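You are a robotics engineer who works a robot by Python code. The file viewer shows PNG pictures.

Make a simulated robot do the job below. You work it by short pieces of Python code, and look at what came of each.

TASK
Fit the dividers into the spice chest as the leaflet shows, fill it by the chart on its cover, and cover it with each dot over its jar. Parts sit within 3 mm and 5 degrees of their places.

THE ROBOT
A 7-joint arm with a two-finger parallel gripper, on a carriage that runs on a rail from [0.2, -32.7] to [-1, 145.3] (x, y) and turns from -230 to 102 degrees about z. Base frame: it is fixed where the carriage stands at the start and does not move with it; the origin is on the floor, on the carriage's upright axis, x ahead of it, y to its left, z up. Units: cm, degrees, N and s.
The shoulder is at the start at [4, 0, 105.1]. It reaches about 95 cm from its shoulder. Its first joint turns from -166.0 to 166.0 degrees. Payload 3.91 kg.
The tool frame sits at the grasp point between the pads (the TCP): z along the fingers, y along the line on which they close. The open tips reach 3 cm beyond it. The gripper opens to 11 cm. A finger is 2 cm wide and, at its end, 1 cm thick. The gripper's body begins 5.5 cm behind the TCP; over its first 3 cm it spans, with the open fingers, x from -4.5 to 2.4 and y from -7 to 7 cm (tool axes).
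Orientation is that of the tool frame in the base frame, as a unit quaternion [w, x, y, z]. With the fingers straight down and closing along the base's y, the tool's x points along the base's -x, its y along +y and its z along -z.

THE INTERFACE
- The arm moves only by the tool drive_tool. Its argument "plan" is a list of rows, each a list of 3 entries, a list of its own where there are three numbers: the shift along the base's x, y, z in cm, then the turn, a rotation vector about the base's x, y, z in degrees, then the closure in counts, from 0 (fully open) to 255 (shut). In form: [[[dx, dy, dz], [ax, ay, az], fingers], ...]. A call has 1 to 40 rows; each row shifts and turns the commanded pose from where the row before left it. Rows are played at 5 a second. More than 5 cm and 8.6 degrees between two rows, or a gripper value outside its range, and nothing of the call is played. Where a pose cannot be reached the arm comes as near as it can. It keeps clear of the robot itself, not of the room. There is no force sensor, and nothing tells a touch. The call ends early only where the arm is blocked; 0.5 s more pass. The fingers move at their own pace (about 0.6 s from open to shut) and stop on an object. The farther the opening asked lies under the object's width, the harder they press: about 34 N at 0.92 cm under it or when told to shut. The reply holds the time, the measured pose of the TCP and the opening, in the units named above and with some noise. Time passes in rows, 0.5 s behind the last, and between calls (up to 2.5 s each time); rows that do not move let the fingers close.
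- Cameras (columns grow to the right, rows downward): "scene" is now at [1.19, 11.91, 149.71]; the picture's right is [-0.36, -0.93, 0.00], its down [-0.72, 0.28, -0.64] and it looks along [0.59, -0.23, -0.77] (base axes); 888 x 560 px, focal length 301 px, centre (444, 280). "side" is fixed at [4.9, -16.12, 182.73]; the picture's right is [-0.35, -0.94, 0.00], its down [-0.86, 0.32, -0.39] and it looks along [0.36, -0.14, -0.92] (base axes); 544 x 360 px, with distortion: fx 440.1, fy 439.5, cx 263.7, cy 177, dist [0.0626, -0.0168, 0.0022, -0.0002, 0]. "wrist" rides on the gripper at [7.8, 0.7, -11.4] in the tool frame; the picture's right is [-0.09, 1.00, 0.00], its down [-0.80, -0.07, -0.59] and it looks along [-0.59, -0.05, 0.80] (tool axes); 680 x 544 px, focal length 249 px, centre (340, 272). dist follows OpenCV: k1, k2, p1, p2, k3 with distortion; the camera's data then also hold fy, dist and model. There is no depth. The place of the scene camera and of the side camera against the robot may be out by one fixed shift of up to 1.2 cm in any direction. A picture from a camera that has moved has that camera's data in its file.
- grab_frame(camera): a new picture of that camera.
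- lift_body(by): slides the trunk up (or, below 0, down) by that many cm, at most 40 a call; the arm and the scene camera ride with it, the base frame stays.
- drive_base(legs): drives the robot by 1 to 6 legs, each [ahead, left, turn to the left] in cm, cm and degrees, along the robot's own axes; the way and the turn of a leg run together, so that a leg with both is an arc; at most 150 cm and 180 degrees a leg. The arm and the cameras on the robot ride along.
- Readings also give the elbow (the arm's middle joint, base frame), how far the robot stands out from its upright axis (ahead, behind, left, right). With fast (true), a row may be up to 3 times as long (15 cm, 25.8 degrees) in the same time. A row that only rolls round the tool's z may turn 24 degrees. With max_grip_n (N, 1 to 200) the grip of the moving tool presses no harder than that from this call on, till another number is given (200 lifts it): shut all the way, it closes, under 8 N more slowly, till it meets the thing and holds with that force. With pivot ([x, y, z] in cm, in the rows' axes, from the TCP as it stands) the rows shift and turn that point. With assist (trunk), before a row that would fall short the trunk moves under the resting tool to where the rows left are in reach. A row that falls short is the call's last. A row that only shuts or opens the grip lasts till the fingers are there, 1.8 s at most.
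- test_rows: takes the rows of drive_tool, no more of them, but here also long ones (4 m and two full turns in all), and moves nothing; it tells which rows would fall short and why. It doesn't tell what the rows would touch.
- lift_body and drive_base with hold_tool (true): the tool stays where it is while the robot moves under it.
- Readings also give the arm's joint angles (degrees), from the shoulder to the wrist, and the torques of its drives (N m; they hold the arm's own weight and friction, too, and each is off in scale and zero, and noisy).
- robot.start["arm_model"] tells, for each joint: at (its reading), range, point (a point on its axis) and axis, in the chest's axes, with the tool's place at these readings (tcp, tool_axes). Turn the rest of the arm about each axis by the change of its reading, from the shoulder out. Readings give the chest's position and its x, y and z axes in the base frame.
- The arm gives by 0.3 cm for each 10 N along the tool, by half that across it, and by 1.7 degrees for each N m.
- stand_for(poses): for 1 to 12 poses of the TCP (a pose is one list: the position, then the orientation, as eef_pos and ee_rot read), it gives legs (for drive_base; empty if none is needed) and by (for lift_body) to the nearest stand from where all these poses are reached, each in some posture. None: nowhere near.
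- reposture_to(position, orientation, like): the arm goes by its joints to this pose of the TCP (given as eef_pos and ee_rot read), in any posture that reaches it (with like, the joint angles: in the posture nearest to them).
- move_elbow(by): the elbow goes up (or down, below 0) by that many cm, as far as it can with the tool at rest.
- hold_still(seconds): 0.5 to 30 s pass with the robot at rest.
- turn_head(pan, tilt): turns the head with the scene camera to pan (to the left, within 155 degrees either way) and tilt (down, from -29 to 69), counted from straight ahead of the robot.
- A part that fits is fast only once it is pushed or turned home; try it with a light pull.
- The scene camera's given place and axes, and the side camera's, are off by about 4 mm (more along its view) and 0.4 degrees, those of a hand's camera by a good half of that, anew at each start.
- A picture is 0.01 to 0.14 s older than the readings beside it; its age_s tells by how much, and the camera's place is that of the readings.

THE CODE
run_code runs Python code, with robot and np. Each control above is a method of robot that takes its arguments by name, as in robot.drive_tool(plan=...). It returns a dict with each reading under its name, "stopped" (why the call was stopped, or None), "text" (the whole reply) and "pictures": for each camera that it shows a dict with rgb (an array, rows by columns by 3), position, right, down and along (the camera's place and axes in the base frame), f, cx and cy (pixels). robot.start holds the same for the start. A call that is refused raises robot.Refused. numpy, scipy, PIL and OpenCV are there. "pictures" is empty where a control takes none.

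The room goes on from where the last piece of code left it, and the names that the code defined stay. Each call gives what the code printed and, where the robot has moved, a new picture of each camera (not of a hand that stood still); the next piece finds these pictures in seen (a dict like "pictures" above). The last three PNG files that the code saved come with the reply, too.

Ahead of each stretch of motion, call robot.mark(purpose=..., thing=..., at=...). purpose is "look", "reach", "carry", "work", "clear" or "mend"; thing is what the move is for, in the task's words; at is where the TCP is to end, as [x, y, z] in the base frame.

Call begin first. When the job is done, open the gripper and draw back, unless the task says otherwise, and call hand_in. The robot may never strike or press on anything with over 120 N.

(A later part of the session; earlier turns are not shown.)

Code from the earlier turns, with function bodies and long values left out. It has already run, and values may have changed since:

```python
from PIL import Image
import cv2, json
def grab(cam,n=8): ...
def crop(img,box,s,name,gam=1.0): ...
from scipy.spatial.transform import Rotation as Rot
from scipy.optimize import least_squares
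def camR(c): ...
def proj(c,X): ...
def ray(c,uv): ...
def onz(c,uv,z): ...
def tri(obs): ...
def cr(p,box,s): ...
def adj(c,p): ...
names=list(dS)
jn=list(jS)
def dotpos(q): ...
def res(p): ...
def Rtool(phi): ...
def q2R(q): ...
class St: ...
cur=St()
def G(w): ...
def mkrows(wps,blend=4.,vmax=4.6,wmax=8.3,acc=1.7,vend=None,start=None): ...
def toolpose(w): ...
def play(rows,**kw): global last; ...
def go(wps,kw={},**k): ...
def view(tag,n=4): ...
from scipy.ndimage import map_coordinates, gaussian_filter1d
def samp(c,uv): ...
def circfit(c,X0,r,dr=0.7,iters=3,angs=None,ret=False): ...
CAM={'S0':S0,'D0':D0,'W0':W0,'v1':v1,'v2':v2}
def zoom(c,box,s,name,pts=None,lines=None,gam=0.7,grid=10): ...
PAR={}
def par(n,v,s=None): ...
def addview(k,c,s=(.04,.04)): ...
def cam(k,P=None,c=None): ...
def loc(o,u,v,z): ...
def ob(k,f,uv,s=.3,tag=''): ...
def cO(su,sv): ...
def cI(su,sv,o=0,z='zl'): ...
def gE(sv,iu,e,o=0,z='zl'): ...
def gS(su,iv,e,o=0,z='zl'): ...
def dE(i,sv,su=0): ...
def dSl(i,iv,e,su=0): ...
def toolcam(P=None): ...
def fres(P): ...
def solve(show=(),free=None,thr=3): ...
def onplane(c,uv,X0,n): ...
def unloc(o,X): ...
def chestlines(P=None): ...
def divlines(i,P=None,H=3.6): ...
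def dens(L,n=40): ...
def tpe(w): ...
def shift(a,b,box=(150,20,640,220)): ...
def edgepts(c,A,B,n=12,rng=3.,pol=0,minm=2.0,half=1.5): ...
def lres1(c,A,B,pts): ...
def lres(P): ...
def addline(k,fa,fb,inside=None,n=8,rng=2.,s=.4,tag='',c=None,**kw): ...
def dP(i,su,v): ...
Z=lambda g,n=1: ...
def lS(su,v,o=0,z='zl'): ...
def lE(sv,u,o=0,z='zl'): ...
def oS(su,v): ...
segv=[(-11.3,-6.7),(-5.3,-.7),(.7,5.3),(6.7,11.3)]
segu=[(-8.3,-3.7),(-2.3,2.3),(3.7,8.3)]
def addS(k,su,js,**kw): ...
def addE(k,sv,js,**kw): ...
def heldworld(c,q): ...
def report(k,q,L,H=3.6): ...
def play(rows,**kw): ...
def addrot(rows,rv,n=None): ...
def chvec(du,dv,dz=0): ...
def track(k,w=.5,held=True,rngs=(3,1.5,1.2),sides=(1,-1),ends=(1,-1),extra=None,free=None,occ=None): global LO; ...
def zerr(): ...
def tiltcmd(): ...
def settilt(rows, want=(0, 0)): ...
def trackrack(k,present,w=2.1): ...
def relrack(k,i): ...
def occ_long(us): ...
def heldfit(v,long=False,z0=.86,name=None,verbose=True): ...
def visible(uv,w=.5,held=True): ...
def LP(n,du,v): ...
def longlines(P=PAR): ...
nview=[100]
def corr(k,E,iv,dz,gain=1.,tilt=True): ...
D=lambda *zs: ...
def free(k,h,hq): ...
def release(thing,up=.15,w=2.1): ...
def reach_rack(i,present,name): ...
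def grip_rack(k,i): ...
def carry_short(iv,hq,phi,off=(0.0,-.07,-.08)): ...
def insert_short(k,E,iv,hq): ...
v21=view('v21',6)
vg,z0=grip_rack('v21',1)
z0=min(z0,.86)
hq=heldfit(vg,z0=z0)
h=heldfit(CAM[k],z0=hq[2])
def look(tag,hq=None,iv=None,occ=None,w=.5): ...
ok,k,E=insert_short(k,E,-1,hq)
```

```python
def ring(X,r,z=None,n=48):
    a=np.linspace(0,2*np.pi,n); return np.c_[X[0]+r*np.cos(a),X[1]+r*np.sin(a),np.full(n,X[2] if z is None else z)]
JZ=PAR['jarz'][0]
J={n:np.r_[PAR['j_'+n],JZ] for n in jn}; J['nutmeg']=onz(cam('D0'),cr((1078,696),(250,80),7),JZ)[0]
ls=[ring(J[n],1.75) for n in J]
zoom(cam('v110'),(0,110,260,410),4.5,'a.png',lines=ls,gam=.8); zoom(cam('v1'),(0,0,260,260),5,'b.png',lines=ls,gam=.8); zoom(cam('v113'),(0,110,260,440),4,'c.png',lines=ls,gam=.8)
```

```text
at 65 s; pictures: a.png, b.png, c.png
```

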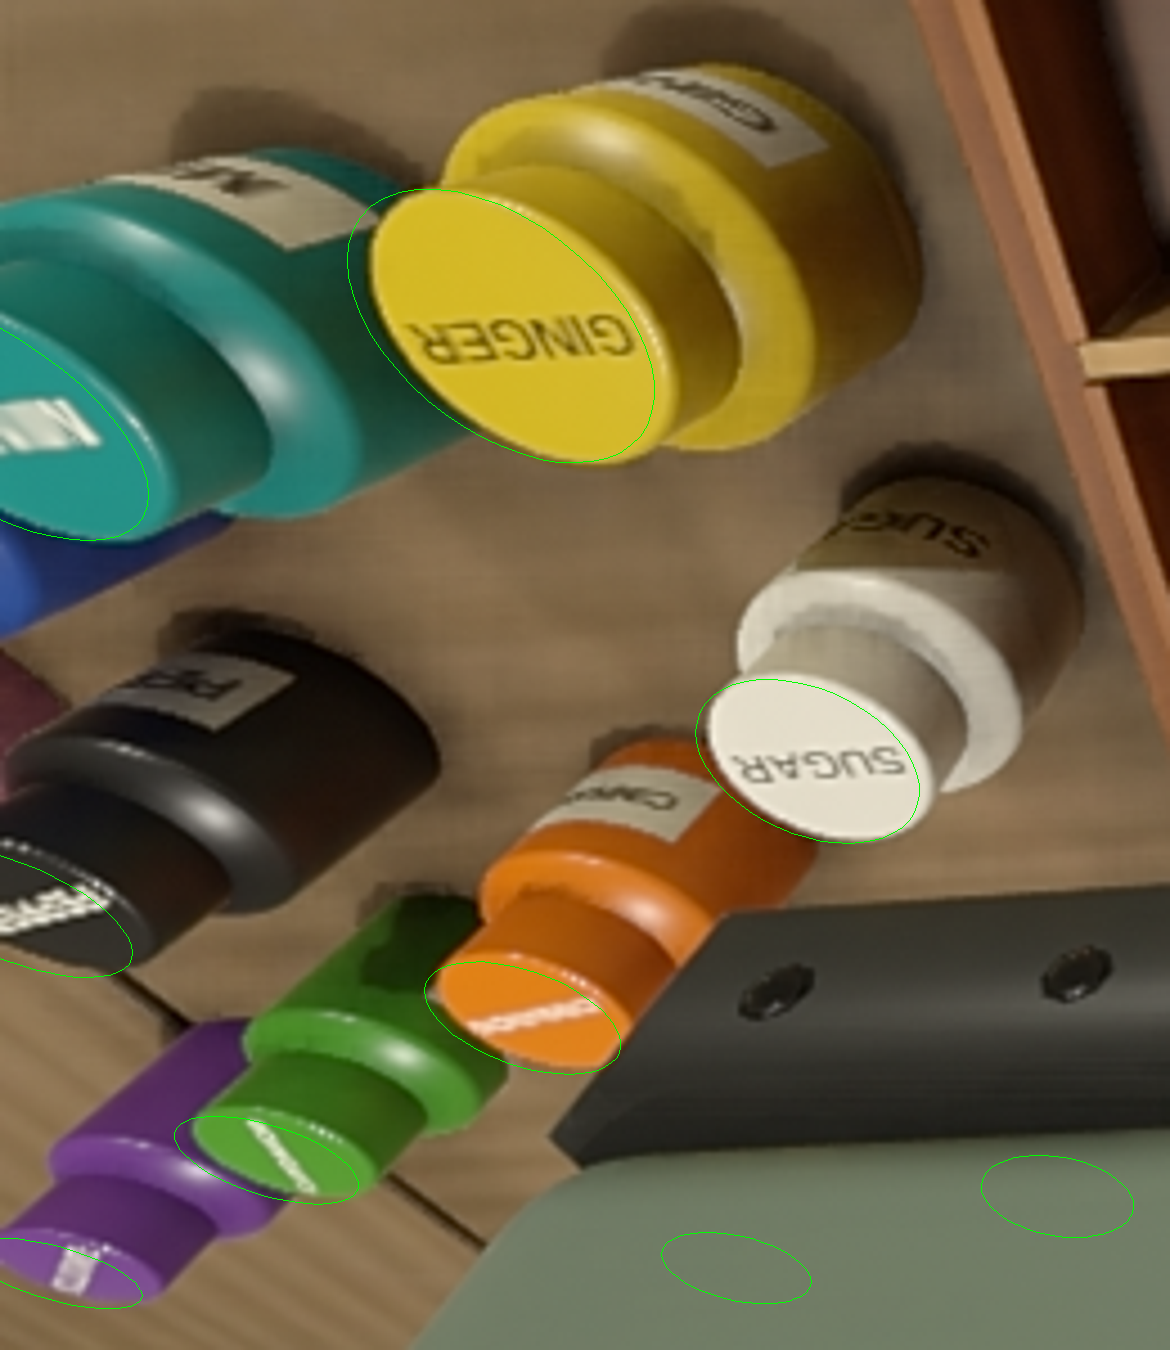

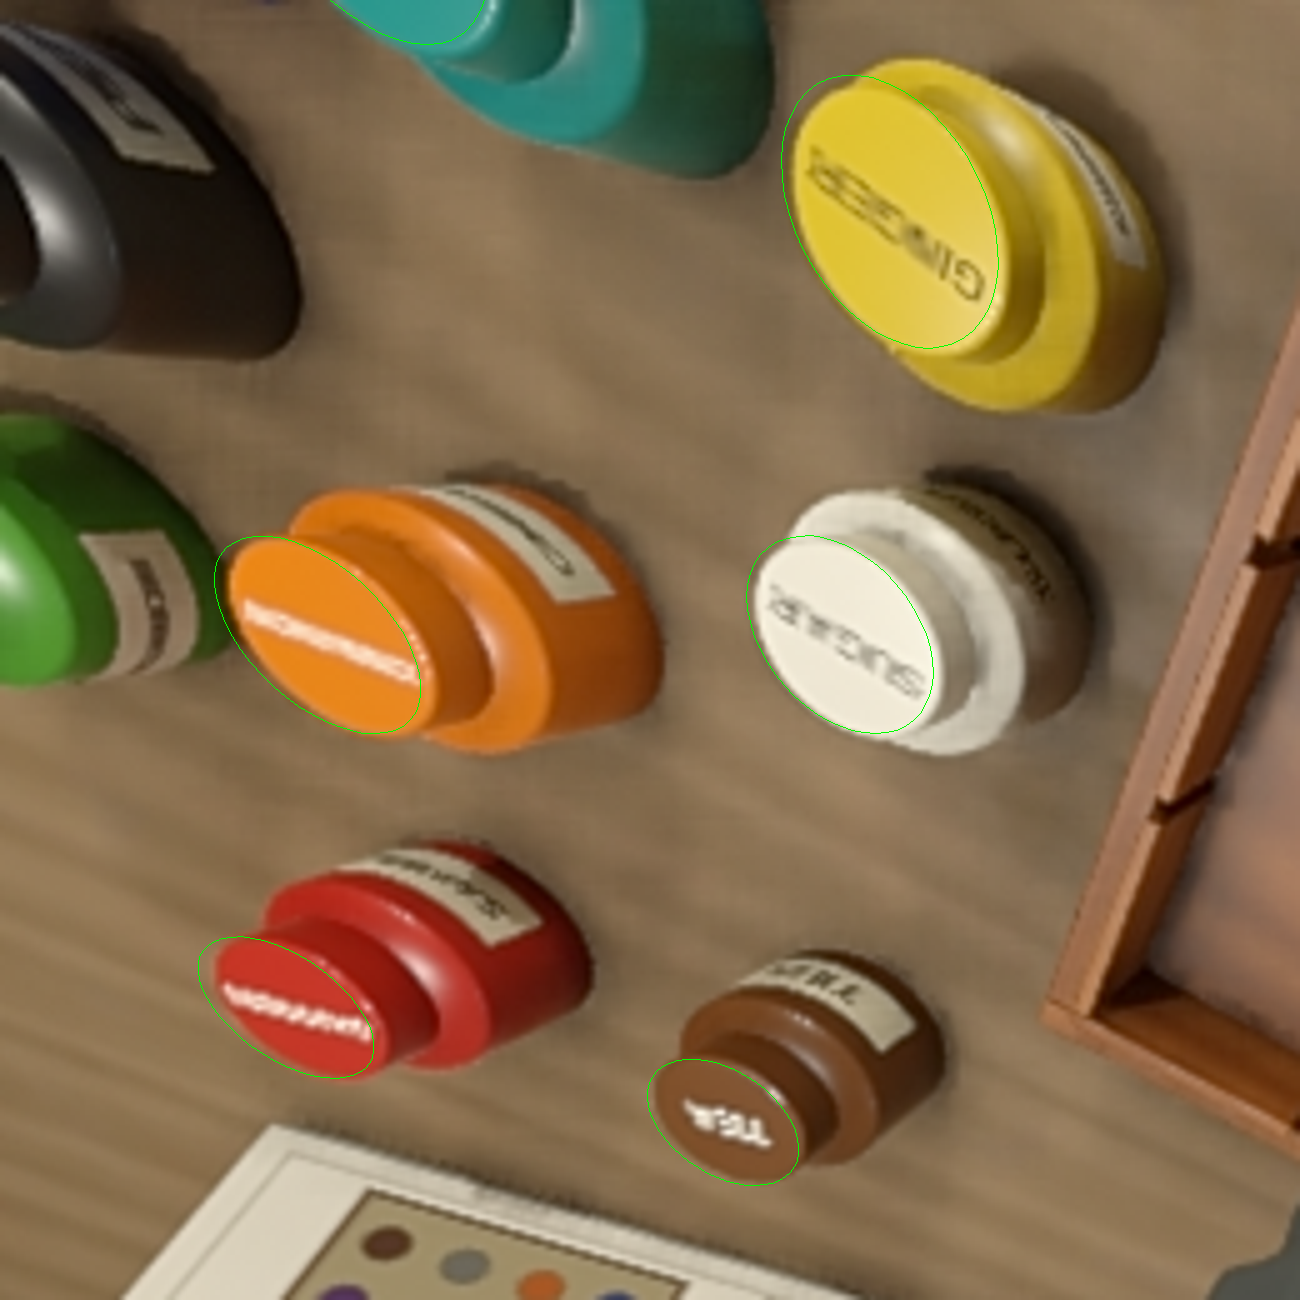

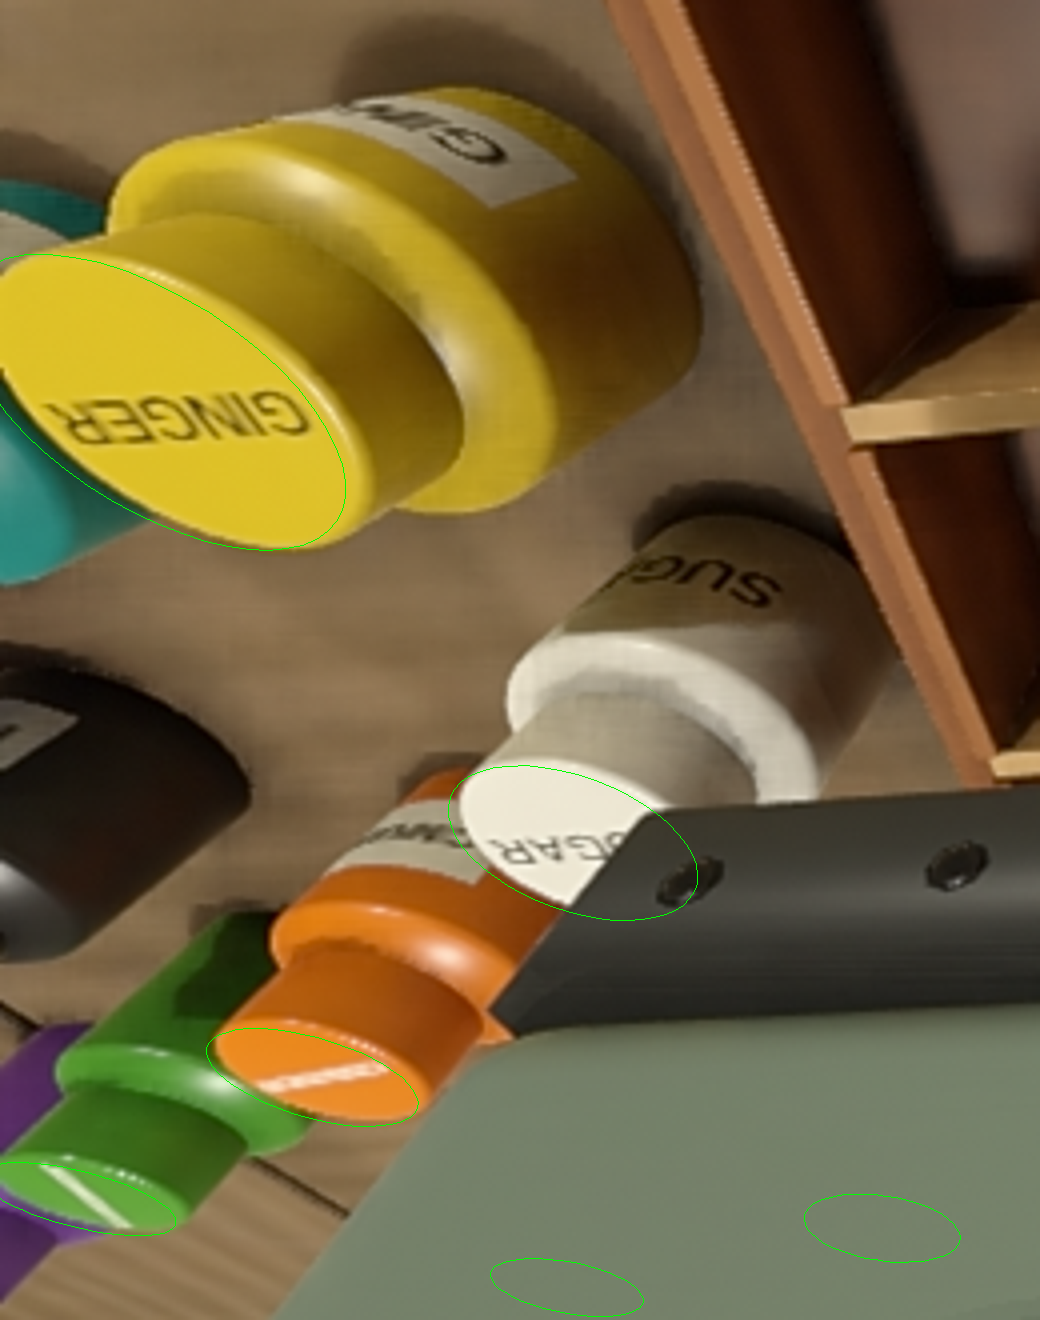

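```python
JP={'top':[('v110',(0,110),4.5,[(372,260),(400,200),(460,189),(560,222),(640,300),(677,390),(660,445),(600,462),(520,443),(440,385),(390,315)]),('v1',(0,0),5,[(793,170),(810,105),(860,80),(930,105),(990,185),(1010,270),(990,335),(930,355),(860,320),(810,245)]),('v113',(0,110),4,[(10,262),(60,252),(170,275),(280,345),(355,430),(372,490),(350,535),(290,548),(200,528),(100,478),(20,410)])],
'capb':[('v110',(0,110),4.5,[(540,167),(600,180),(680,240),(725,300),(740,360),(720,410)]),('v1',(0,0),5,[(920,85),(985,130),(1030,205),(1043,280),(1020,345)]),('v113',(0,110),4,[(210,213),(300,240),(390,305),(450,380),(462,430),(445,468)])],
'sh':[('v110',(0,110),4.5,[(447,175),(480,120),(540,98),(720,450),(780,430),(810,350),(790,270),(720,190),(630,125)]),('v1',(0,0),5,[(880,65),(920,58),(900,355),(960,400),(1020,410),(1080,375),(1100,300),(1085,210)]),('v113',(0,110),4,[(108,215),(130,165),(190,138),(440,512),(510,500),(552,440),(540,360),(480,285),(380,200)])],
'bot':[('v110',(0,110),4.5,[(720,65),(800,92),(870,160),(915,240),(920,290)]),('v1',(0,0),5,[(1100,410),(1150,370),(1167,290),(1150,220)]),('v113',(0,110),4,[(470,88),(540,115),(620,180),(680,260),(702,320)])]}
def f(q):
    r=[]
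    for i,n in enumerate(JP):
        for k,box,s,ps in JP[n]:
            X=onz(cam(k),[cr(p_,box,s) for p_ in ps],q[2+i]); r+=list(np.linalg.norm(X[:,:2]-q[:2],axis=1)-q[6+i//2])
    return np.array(r)
s=least_squares(f,[35.6,-38.3,82.1,80.6,80,76.3,1.75,2.5],loss='soft_l1',f_scale=.04); print(s.x,np.std(s.fun))
q=s.x
zoom(cam('v110'),(60,110,260,310),6,'a.png',lines=[ring(q,q[6+i//2],q[2+i]) for i in range(4)],gam=.8)
cc=cam('v19'); zoom(cc,(440,0,680,320),4,'b.png',gam=.7)
r=robot.test_rows(plan=[[[0,0,9],[0,0,0],0],[[-5,-20,0],[0,0,0],0],[[6,-16.5,-5],[0,0,0],0]]); print(r['text'])
for n in J: print(n,J[n].round(1),np.hypot(J[n][0]-4,J[n][1]).round(1))
```

```text
[ 35.7   -38.33   82.032  80.582  79.929  76.237   1.771   2.459] 0.05858683123872231
every row is in reach
tea [ 55.9 -39.3  82.1] 65.1
saffron [ 57.9 -48.6  82.1] 72.6
clove [ 55.7 -66.   82.1] 83.9
cardamom [ 51.9 -56.6  82.1] 74.2
cinnamon [ 48.2 -47.5  82.1] 64.9
pepper [ 44.1 -54.8  82.1] 67.9
rose [ 42.1 -62.8  82.1] 73.4
sugar [ 42.9 -38.3  82.1] 54.6
ginger [ 35.7 -38.5  82.1] 49.9
mint [ 35.7 -46.3  82.1] 56.1
fennel [ 37.1 -53.8  82.1] 63.2
nutmeg [ 31.3 -63.4  82.1] 69.0
at 65 s; pictures: scene, wrist, side, a.png, b.png
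```

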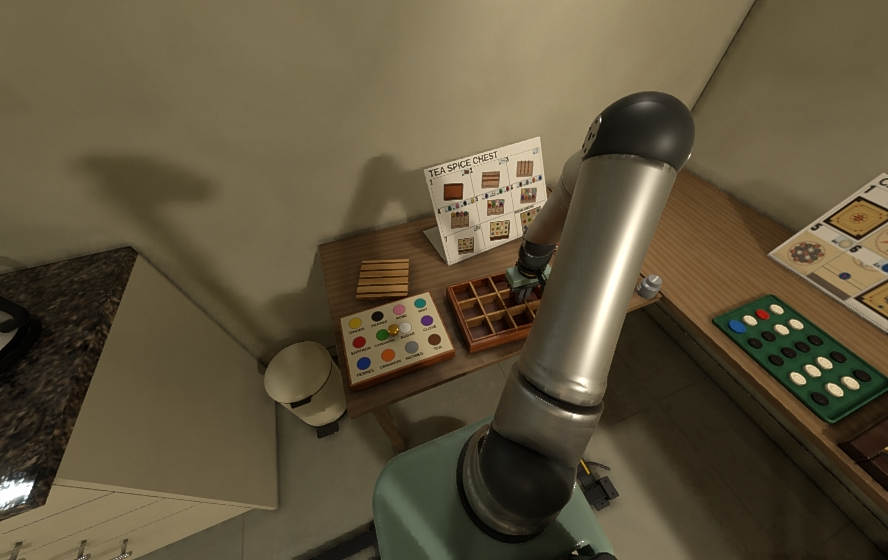

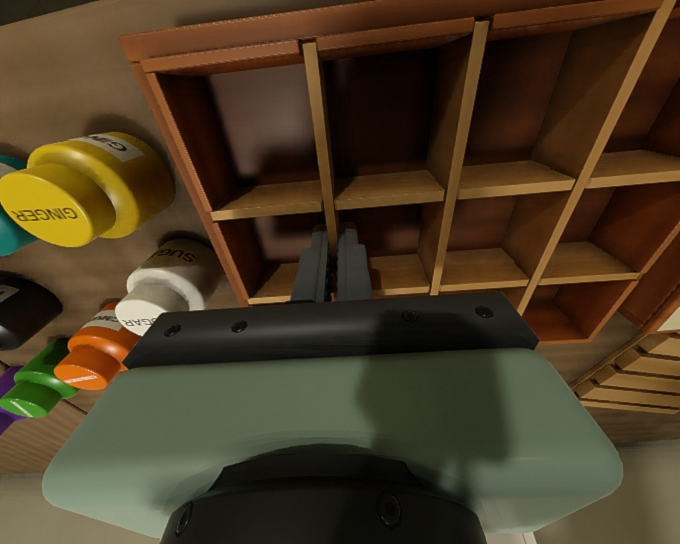

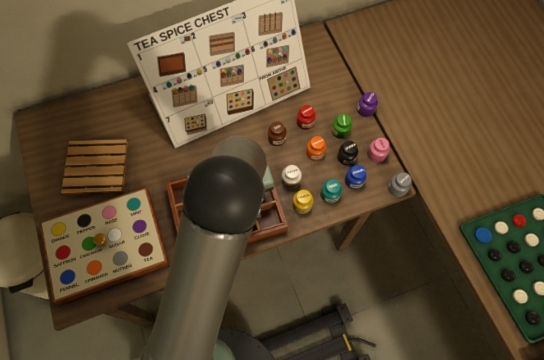

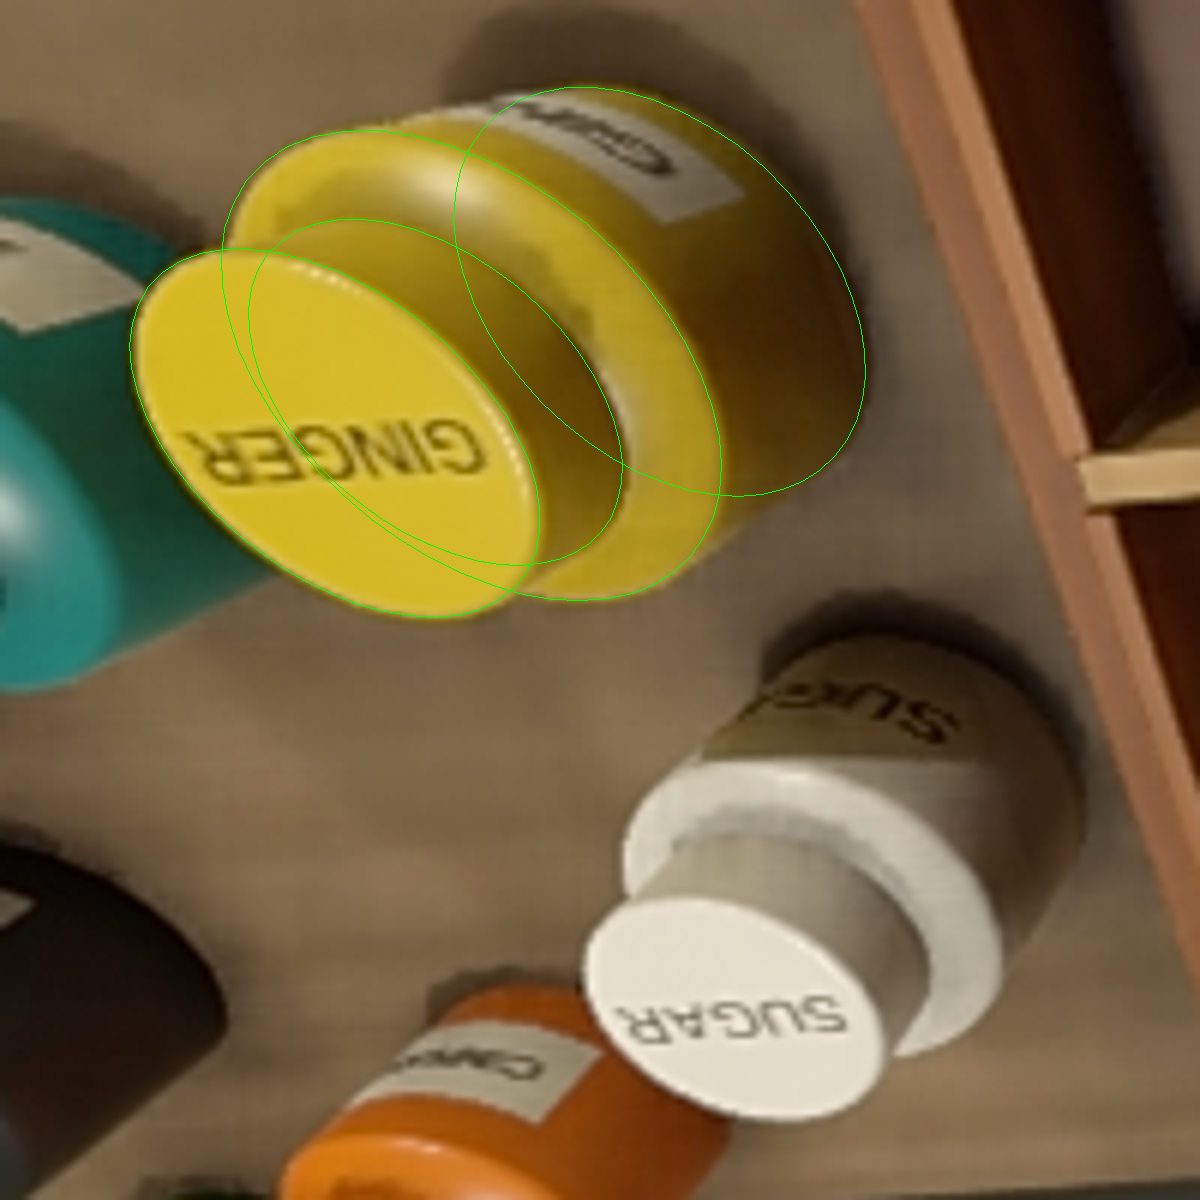

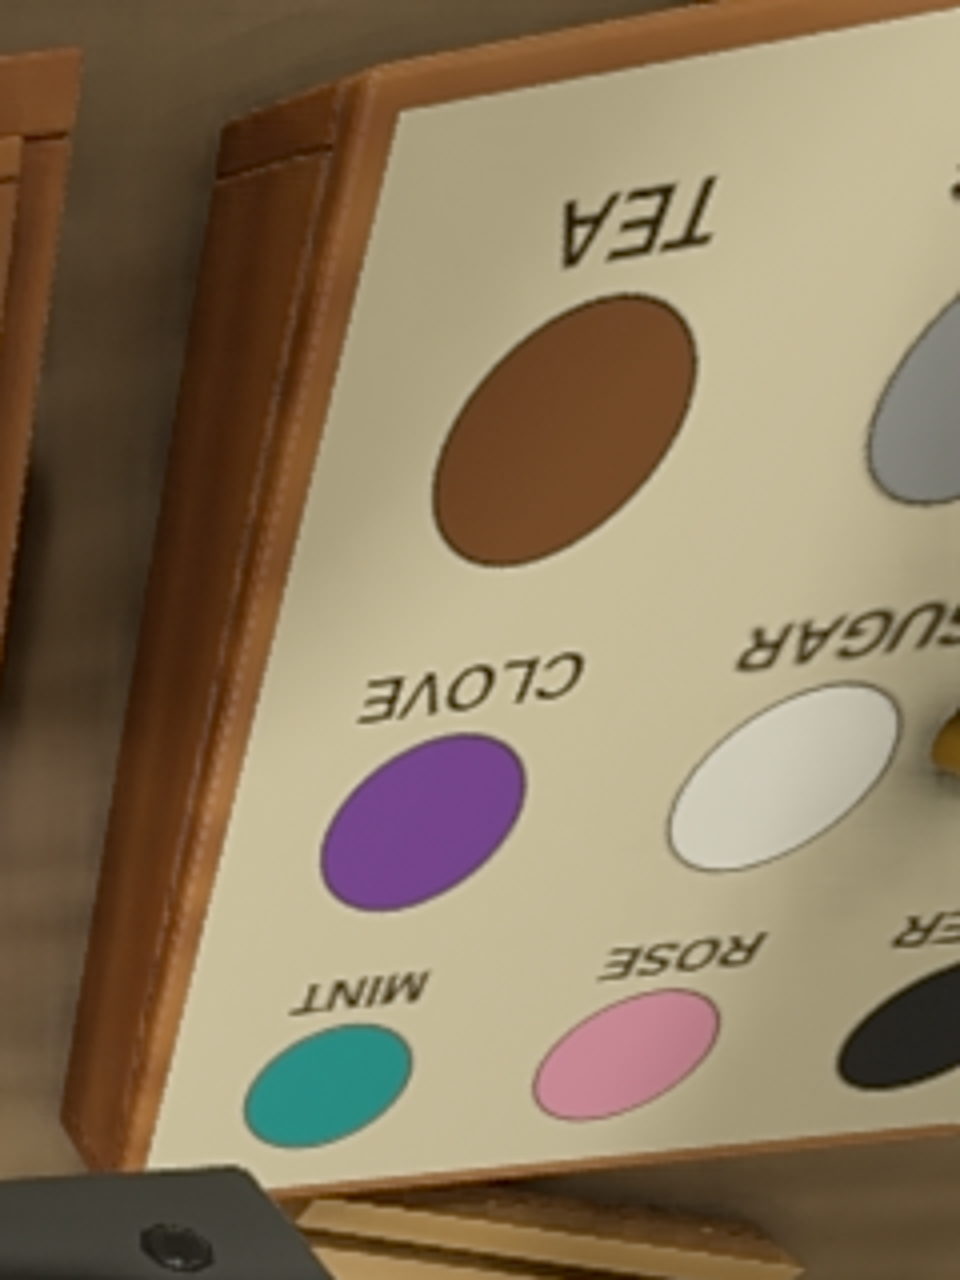

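```python
release('short divider',.15)
up=cur.p.copy(); up[2]=87; up2=cur.p+[0,0,0]; up2[2]=96
play(settilt(mkrows([(up,cur.phi,G(2.6)),(up2,cur.phi,G(5.0))],blend=2),(0,0)))
vA=view('dividers done',5); addview('vA',vA,(.12,.15))
off0=(np.array(last['eef_pos'])+toolpose(vA)[0])/2-cur.p
robot.mark(purpose='reach',thing='mint jar',at=[35.7,-46.3,83.7])
r=robot.drive_base(legs=[[0,-22,0]]); print(r['text'])
vB=view('over jars',6); print(toolpose(vB),off0)
zoom(vA,(150,0,600,300),3,'a.png',gam=.8); zoom(vB,(0,0,680,320),2.2,'b.png',gam=.8)
```

```text
n=2 t=65.6 stop=None cmd=[ 40.82 -26.2   81.34] phi=176.19 eef=[40.75, -26.17, 81.26] camtool-cmd=[0.01 0.11 0.04] roterr=[-0.02 -0.27  0.01] w=2.11
   q=[45.3, 38.4, 11.8, 117.1, -16.8, 25.8, -17.0] tau=[-0.14, -18.45, 0.75, -3.98, 0.01, 0.13, 0.05]
n=6 t=67.3 stop=None cmd=[ 40.82 -26.2   96.  ] phi=176.19 eef=[40.67, -26.08, 96.25] camtool-cmd=[-0.05  0.16  0.22] roterr=[-0.17 -0.03  0.03] w=5.0
   q=[50.1, 21.1, 17.6, 114.6, -9.0, 45.3, -23.5] tau=[0.2, -14.41, 1.01, -5.9, 0.0, 0.03, -0.02]
t: 68.8
eef_pos: [40.97, -48.06, 96.09]
ee_rot: [0.002, 0.035, 0.999, 0.0]
width: 5.0
joint angles: [50.2, 21.2, 17.6, 114.5, -8.9, 45.3, -23.6]
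joint torques: [-0.57, -15.79, 1.17, -5.75, -0.03, 0.04, 0.01]
elbow: [15.74, -34.32, 139.32]
trunk travel left (down, up): [-49.6, 9.4]
robot x, y, heading: [0.24, -21.93, -0.1]
stands out: [46.5, 20.9, 188.2, 32.0]
chest position: [0.21, -21.95, 105.11]
chest axes: [[1.0, 0.0, -0.0002], [0.0, 1.0, 0.0009], [0.0002, -0.0009, 1.0]]
head pan, tilt: [-21.3, 50.3]
(array([ 41.   , -47.977,  96.148]), array([[-0.998,  0.067,  0.002],
       [ 0.067,  0.998, -0.001],
       [-0.002, -0.001, -1.   ]])) [-0.1    0.142  0.234]
at 69 s; pictures: scene, wrist, side, a.png, b.png
```

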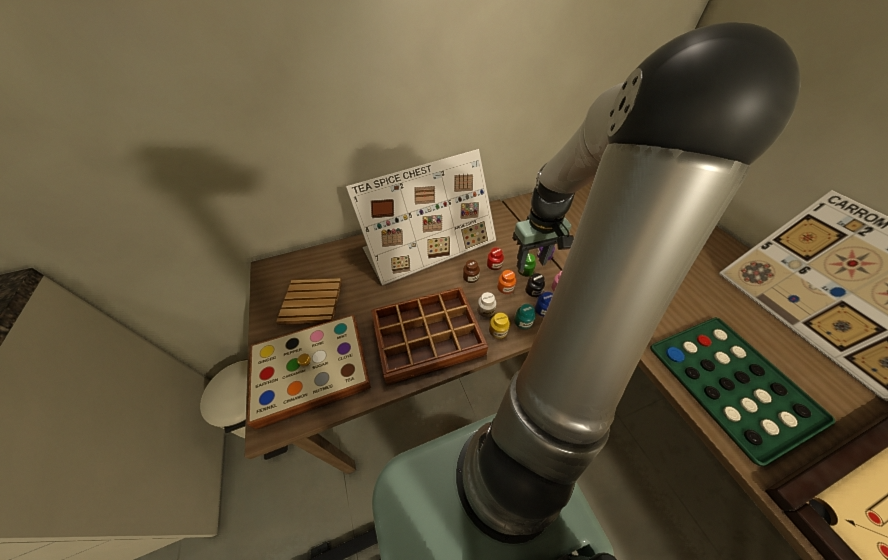

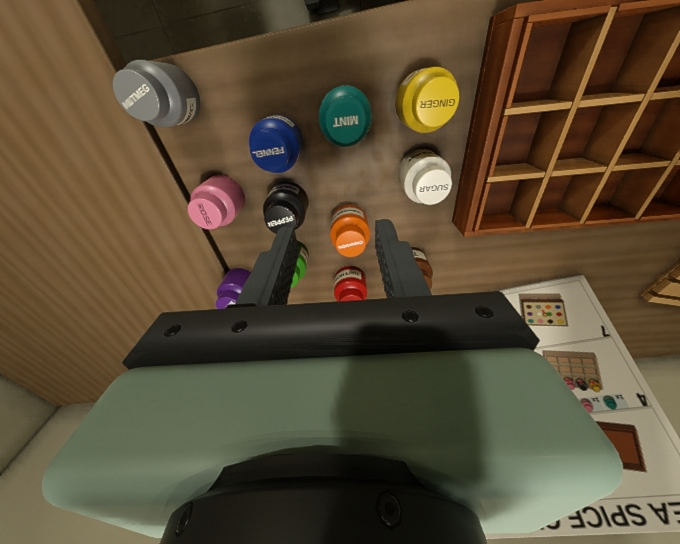

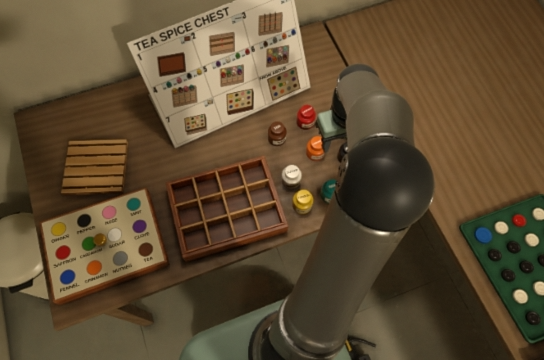

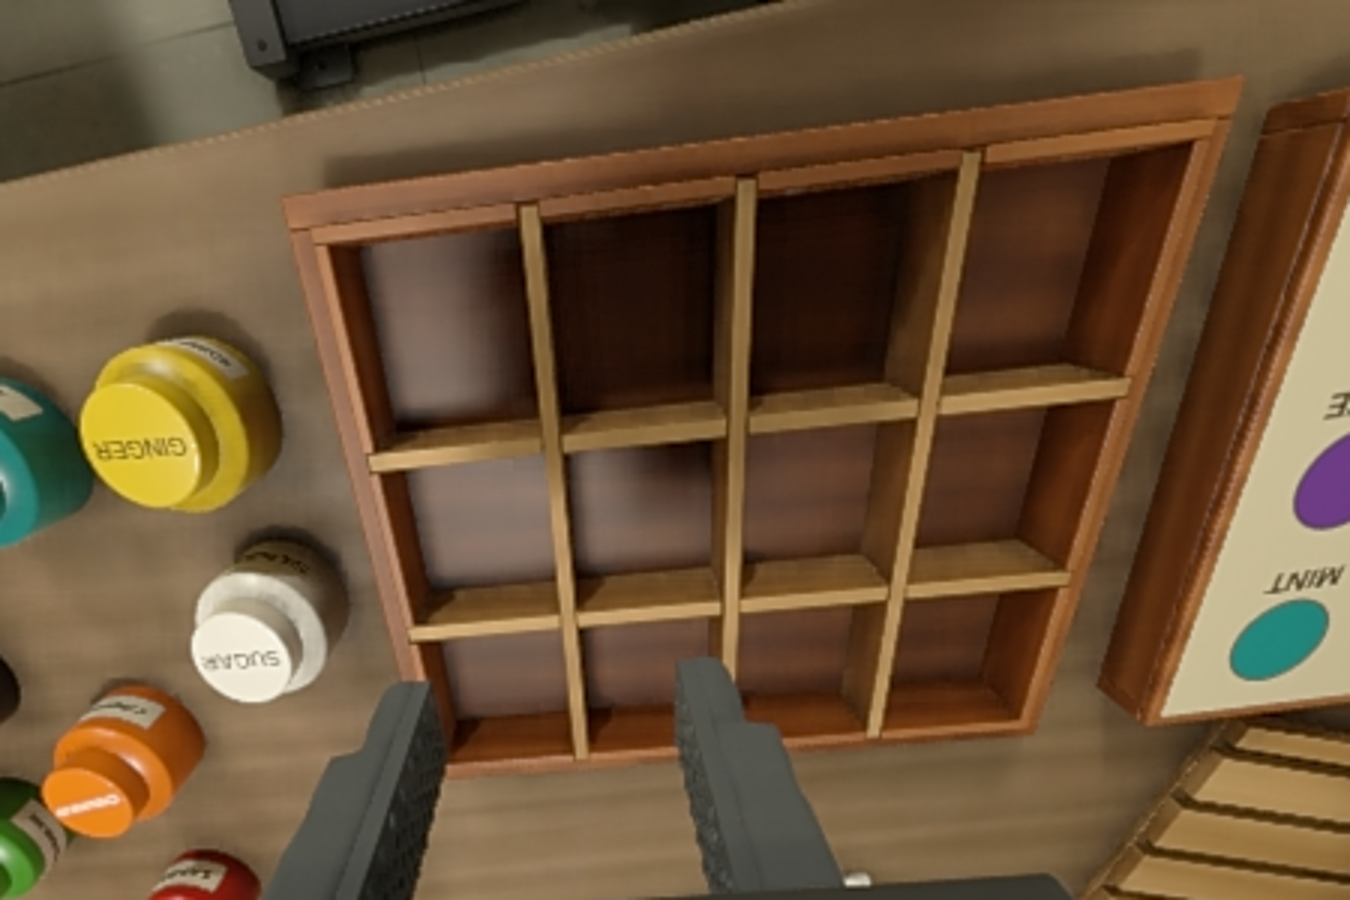

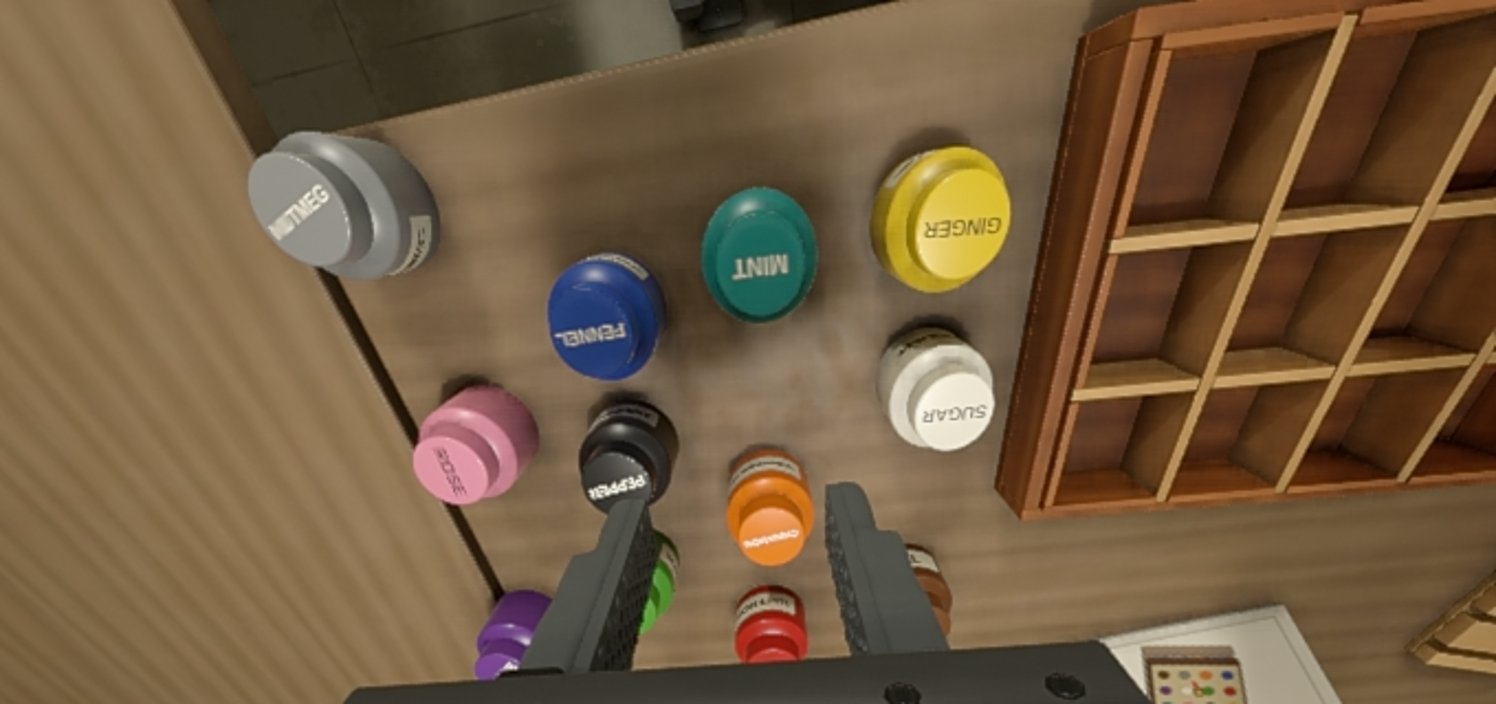

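```python
cur.p=cur.p+[.2,-22.,0]; cur.phi-=.06; cur.R=Rot.from_euler('z',-.06,degrees=True).as_matrix()@cur.R
ZD=80.66
def GP(u,v): return lambda P:loc(P['chest'],u,v,ZD)
def gridextra(al,c):
    for u in(-3,3):
        for j,(a,b) in enumerate(segv):
            for s in(-1,1): al(GP(u+s*.25,a),GP(u+s*.25,b),GP(u,a)(PAR),5,.7,f'L{u}')
    for v in(-6,0,6):
        for j,(a,b) in enumerate(segu):
            for s in(-1,1): al(GP(a,v+s*.25),GP(b,v+s*.25),GP(a,v)(PAR),5,.7,f's{v}')
addview('vB',vB,(.15,.15)); PAR['vA'][:3]=[0,.1,0]
track('vA',w=5,held=False,rngs=(4,2,1.2),extra=gridextra)
track('vB',w=5,held=False,rngs=(4,2,1.2),extra=gridextra)
JZ=82.05
def rect(c,X,half=2.7,n=216,z=None):
    s=np.linspace(half,-half,n); U,V=np.meshgrid(s,s,indexing='ij')
    W=np.c_[X[0]+U.ravel(),X[1]+V.ravel(),np.full(n*n,X[2] if z is None else z)]
    return samp(c,proj(c,W)).reshape(n,n,3)
JV={'ginger':['vB','vA'],'sugar':['vB','vA'],'mint':['vB'],'fennel':['vB'],'nutmeg':['vB'],'rose':['vB'],'pepper':['vB'],'cinnamon':['vB','v1'],'tea':['v1'],'saffron':['v1'],'cardamom':['v110'],'clove':['v110']}
tiles=[]
for n in JV:
    X0=np.r_[J[n][:2]+[0,.2],JZ]
    for k in JV[n]:
        X,r,e,m=circfit(cam(k),X0,1.76,dr=.45); print(n,k,X.round(2),round(r,2),round(e,3),m)
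        if k==JV[n][0]:
            J[n]=X; t=np.ascontiguousarray(np.clip(rect(cam(k),X,n=320),0,255).astype(np.uint8)); cv2.circle(t,(160,160),int(1.77/2.7*160),(0,255,0),1); tiles.append(t)
Image.fromarray(np.vstack([np.hstack(tiles[i:i+4]) for i in(0,4,8)])).save('a.png')
```

```text
vA [-0.026  0.02  -0.073  0.256 -0.09  -0.021] sd [0.027 0.034 0.024 0.109 0.093 0.031]
   S1,2:-0.2 S1,3:-0.1 g1,1,1:-0.4 S-1,0:0.1 S-1,1:-0.1 S-1,2:-0.1 S-1,3:-0.1 g-1,-1,-1:-0.8 g-1,-1,1:0.6 g-1,0,-1:-1.1 g-1,0,1:0.2 g-1,1,1:0.1 E1,0:0.1 E1,1:0.1 E1,2:0.1 h1,-1,-1:-0.8 h1,-1,1:0.5 h1,1,-1:-0.4 h1,1,1:0.5 E-1,0:0.1 E-1,1:0.1 h-1,-1,-1:0.9 h-1,-1,1:-0.4 L-3:-0.0 L-3:-0.0 L-3:-0.0 L-3:0.2 L-3:0.1 L-3:0.2 L-3:0.3 L-3:0.4 L3:-0.3 L3:-0.2 L3:-0.1 L3:0.1 L3:0.2 L3:0.1 L3:0.4 L3:0.3 s-6:-0.0 s-6:-0.3 s-6:-0.3 s-6:-0.1 s-6:-0.0 s-6:-0.0 s0:-0.0 s0:-0.1 s0:-0.1 s0:-0.1 s0:-0.0 s0:-0.4 s6:0.1 s6:0.1 s6:-0.1 s6:-0.1 s6:-0.1 s6:-0.2
vB [-0.096  0.327  0.016 -0.247 -0.16  -0.105] sd [0.042 0.022 0.046 0.082 0.098 0.052]
   S1,0:-0.1 S1,1:-0.2 S1,2:-0.1 S1,3:0.0 g1,-1,1:-0.3 g1,0,1:0.1 g1,1,-1:-1.1 g1,1,1:0.2 S-1,0:-0.0 S-1,1:-0.1 g-1,-1,1:-0.3 E-1,0:0.1 E-1,1:0.1 E-1,2:0.1 h-1,-1,1:-0.4 h-1,1,1:-0.5 L-3:-0.0 L-3:0.1 L-3:0.1 L-3:0.3 L-3:0.3 L-3:0.4 L3:0.1 L3:0.1 L3:-0.1 L3:0.1 L3:0.0 L3:0.3 s-6:-0.2 s-6:-0.4 s-6:-0.1 s-6:-0.3 s-6:0.1 s-6:-0.2 s0:0.1 s0:-0.2 s0:0.1 s0:-0.3 s0:-0.1 s0:-0.4 s6:0.5 s6:0.2 s6:-0.1
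ginger vB [ 35.66 -38.35  82.05] 1.75 0.017 60
ginger vA [ 35.7  -38.32  82.05] 1.74 0.009 60
sugar vB [ 42.87 -38.19  82.05] 1.77 0.01 60
sugar vA [ 42.84 -38.13  82.05] 1.75 0.01 60
mint vB [ 35.74 -46.14  82.05] 1.77 0.022 60
fennel vB [ 37.14 -53.59  82.05] 1.74 0.098 60
nutmeg vB [ 31.36 -63.08  82.05] 1.75 0.01 60
rose vB [ 42.04 -62.43  82.05] 1.77 0.011 60
pepper vB [ 44.01 -54.58  82.05] 1.74 0.045 60
cinnamon vB [ 48.15 -47.3   82.05] 1.75 0.009 60
cinnamon v1 [ 48.16 -47.28  82.05] 1.77 0.01 60
tea v1 [ 55.8  -39.19  82.05] 1.76 0.018 60
saffron v1 [ 57.77 -48.37  82.05] 1.74 0.012 60
cardamom v110 [ 51.78 -56.15  82.05] 1.78 0.028 60
clove v110 [ 55.46 -65.44  82.05] 1.86 0.037 44
at 69 s; pictures: a.png
```

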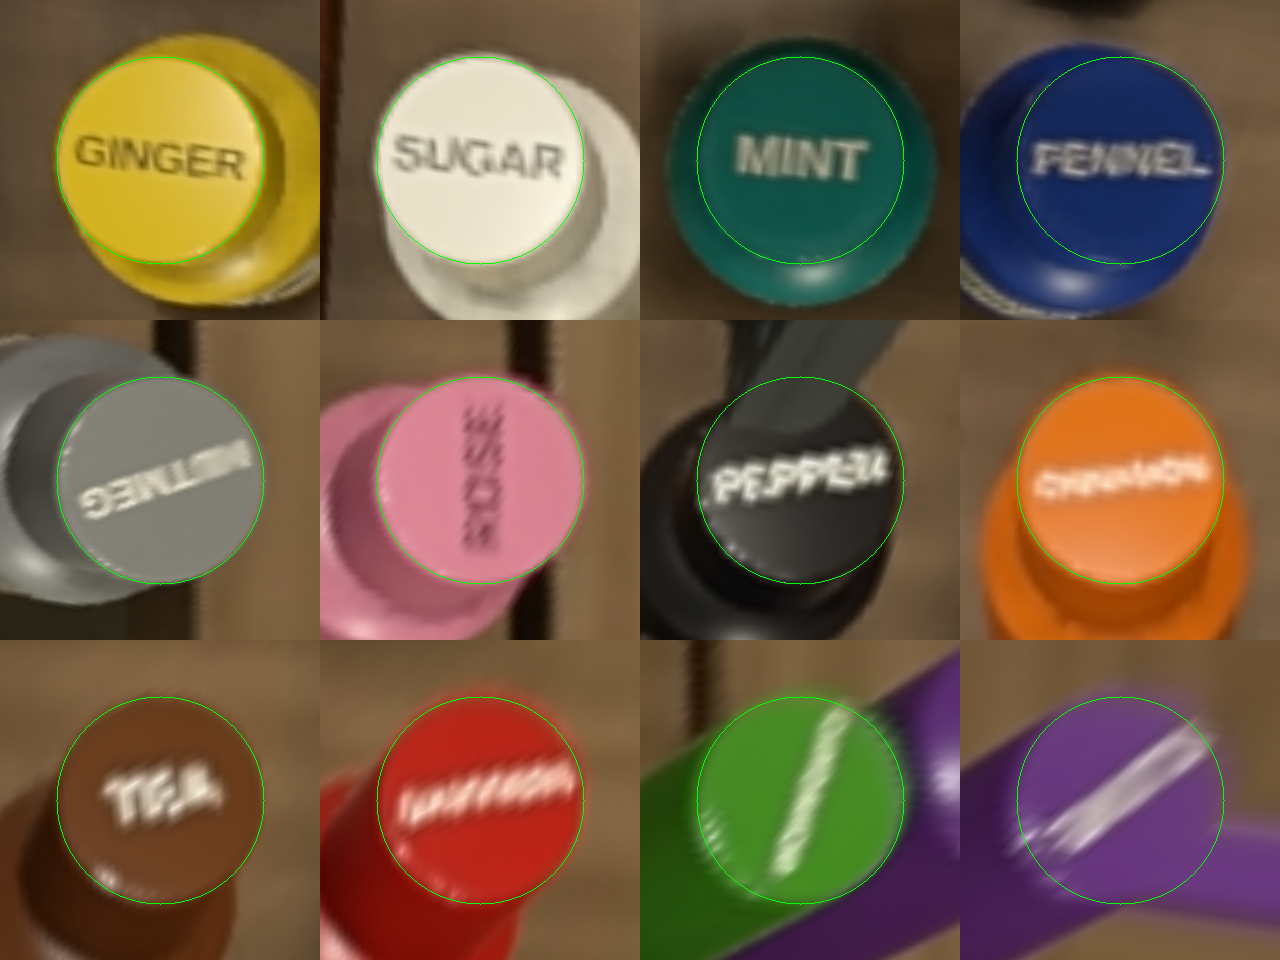

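```python
J['clove'][:2]=[55.55,-65.65]; J['cardamom'][:2]=[51.8,-56.3]
TH={'ginger':-4.5,'sugar':-3,'mint':-2,'fennel':-1,'nutmeg':198,'rose':89,'pepper':9,'cinnamon':7,'tea':8,'saffron':11,'cardamom':252,'clove':219}
CELL={n:(6*(1-i//4),6*(1.5-i%4)) for i,n in enumerate(names)}; print(CELL)
OFFJ=np.array([-.05,.25,.1]); ZG=83.68
def capfit(v,z0=1.63,w=5.0,name=None):
    """cap circle and text direction in the tool frame"""
    c=dict(v); c.update(toolcam()); X=np.array([0,0,z0]); r=1.76
    for dr in(.55,.35,.25):
        pts=[]; rs=np.linspace(r-dr,r+dr,41)
        for a in np.radians(np.r_[np.arange(-50,51,4),np.arange(135,226,4)]):
            u=np.array([np.cos(a),np.sin(a),0]); uv=proj(c,X+rs[:,None]*u); s=samp(c,uv); pl=np.linalg.norm(uv[-1]-uv[0])/40
            g=np.linalg.norm(gaussian_filter1d(s,.6/pl,axis=0,order=1,mode='nearest'),axis=1); i=np.argmax(g)
            if 0<i<40: pts.append((X+rs[i]*u)[:2])
        pts=np.array(pts); s=least_squares(lambda q:np.linalg.norm(pts-q,axis=1)-r,X[:2],loss='cauchy',f_scale=.04); X[:2]=s.x
    n=240; half=2.7; g=np.linspace(-half,half,n); U,V=np.meshgrid(g,g,indexing='ij')
    # tile: up = -tool x, right = -tool y (the view from above for phi=180)
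    W=np.c_[X[0]+U.ravel(),X[1]-V.ravel(),np.full(n*n,z0)]; t=samp(c,proj(c,W)).reshape(n,n,3)
    m=np.hypot(U,V)<1.6; lum=t.mean(2); bg=gaussian_filter1d(gaussian_filter1d(lum,1,0),1,1); d=np.abs(bg-np.median(lum[m])); wt=np.where(m&(d>.4*np.percentile(d[m],98)),d,0)
    x,y=V.ravel(),-U.ravel(); wt=wt.ravel(); mx,my=np.average(x,weights=wt),np.average(y,weights=wt)
    C=np.cov(np.c_[x-mx,y-my].T,aweights=wt); ang=np.degrees(.5*np.arctan2(2*C[0,1],C[0,0]-C[1,1]))
    t=np.ascontiguousarray((255*(np.clip(t,0,255)/255)**.7).astype(np.uint8)); t=cv2.resize(t,(480,480),interpolation=cv2.INTER_CUBIC)
    cv2.circle(t,(240,240),int(r/half*240),(0,255,0),1)
    for o in(-.45,.45):
        a=np.radians(ang); e=np.array([np.cos(a),-np.sin(a)])*150; nn=np.array([np.sin(a),np.cos(a)])*o/half*240
        cv2.line(t,tuple(int(q) for q in 240-e+nn),tuple(int(q) for q in 240+e+nn),(0,255,255),1)
    print('cap in tool',X.round(2),'med res',np.median(np.abs(s.fun)).round(3),'text axis',round(ang,1),'text centre',round(mx,2),round(my,2))
    return X,ang,t
def reach_jar(n,phi,apex=89.5,wmax=8.3):
    T=np.r_[J[n][:2],ZG]-OFFJ; g=G(5.0)
    robot.mark(purpose='reach',thing=n+' jar',at=list(T))
    wps=[]
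    if cur.p[2]<apex-1: up=cur.p.copy(); up[2]=apex; wps.append((up,cur.phi,cur.g))
    wps+=[(np.r_[T[:2],apex],phi,g),(T,phi,g,2.2)]
    play(settilt(mkrows(wps,blend=3,wmax=wmax),(0,0)))
    v=view('at '+n,4); X,ang,t=capfit(v); Image.fromarray(t).save('a.png'); return X,ang
X,ang=reach_jar('mint',178.)
```

```text
{'ginger': (6, 9.0), 'pepper': (6, 3.0), 'rose': (6, -3.0), 'mint': (6, -9.0), 'saffron': (0, 9.0), 'cardamom': (0, 3.0), 'sugar': (0, -3.0), 'clove': (0, -9.0), 'fennel': (-6, 9.0), 'cinnamon': (-6, 3.0), 'nutmeg': (-6, -3.0), 'tea': (-6, -9.0)}
n=6 t=70.4 stop=None cmd=[ 35.79 -46.39  83.58] phi=178.00 eef=[35.57, -46.1, 83.7] camtool-cmd=[-0.11  0.3   0.36] roterr=[-0.17 -0.26 -0.01] w=5.0
   q=[47.7, 30.6, 11.6, 127.3, -15.2, 23.1, -21.6] tau=[0.19, -15.93, 0.31, -3.47, -0.07, 0.13, 0.02]
cap in tool [ 0.12 -0.28  1.63] med res 0.039 text axis 1.4 text centre -0.1 0.12
at 70 s; pictures: scene, wrist, side, a.png
```

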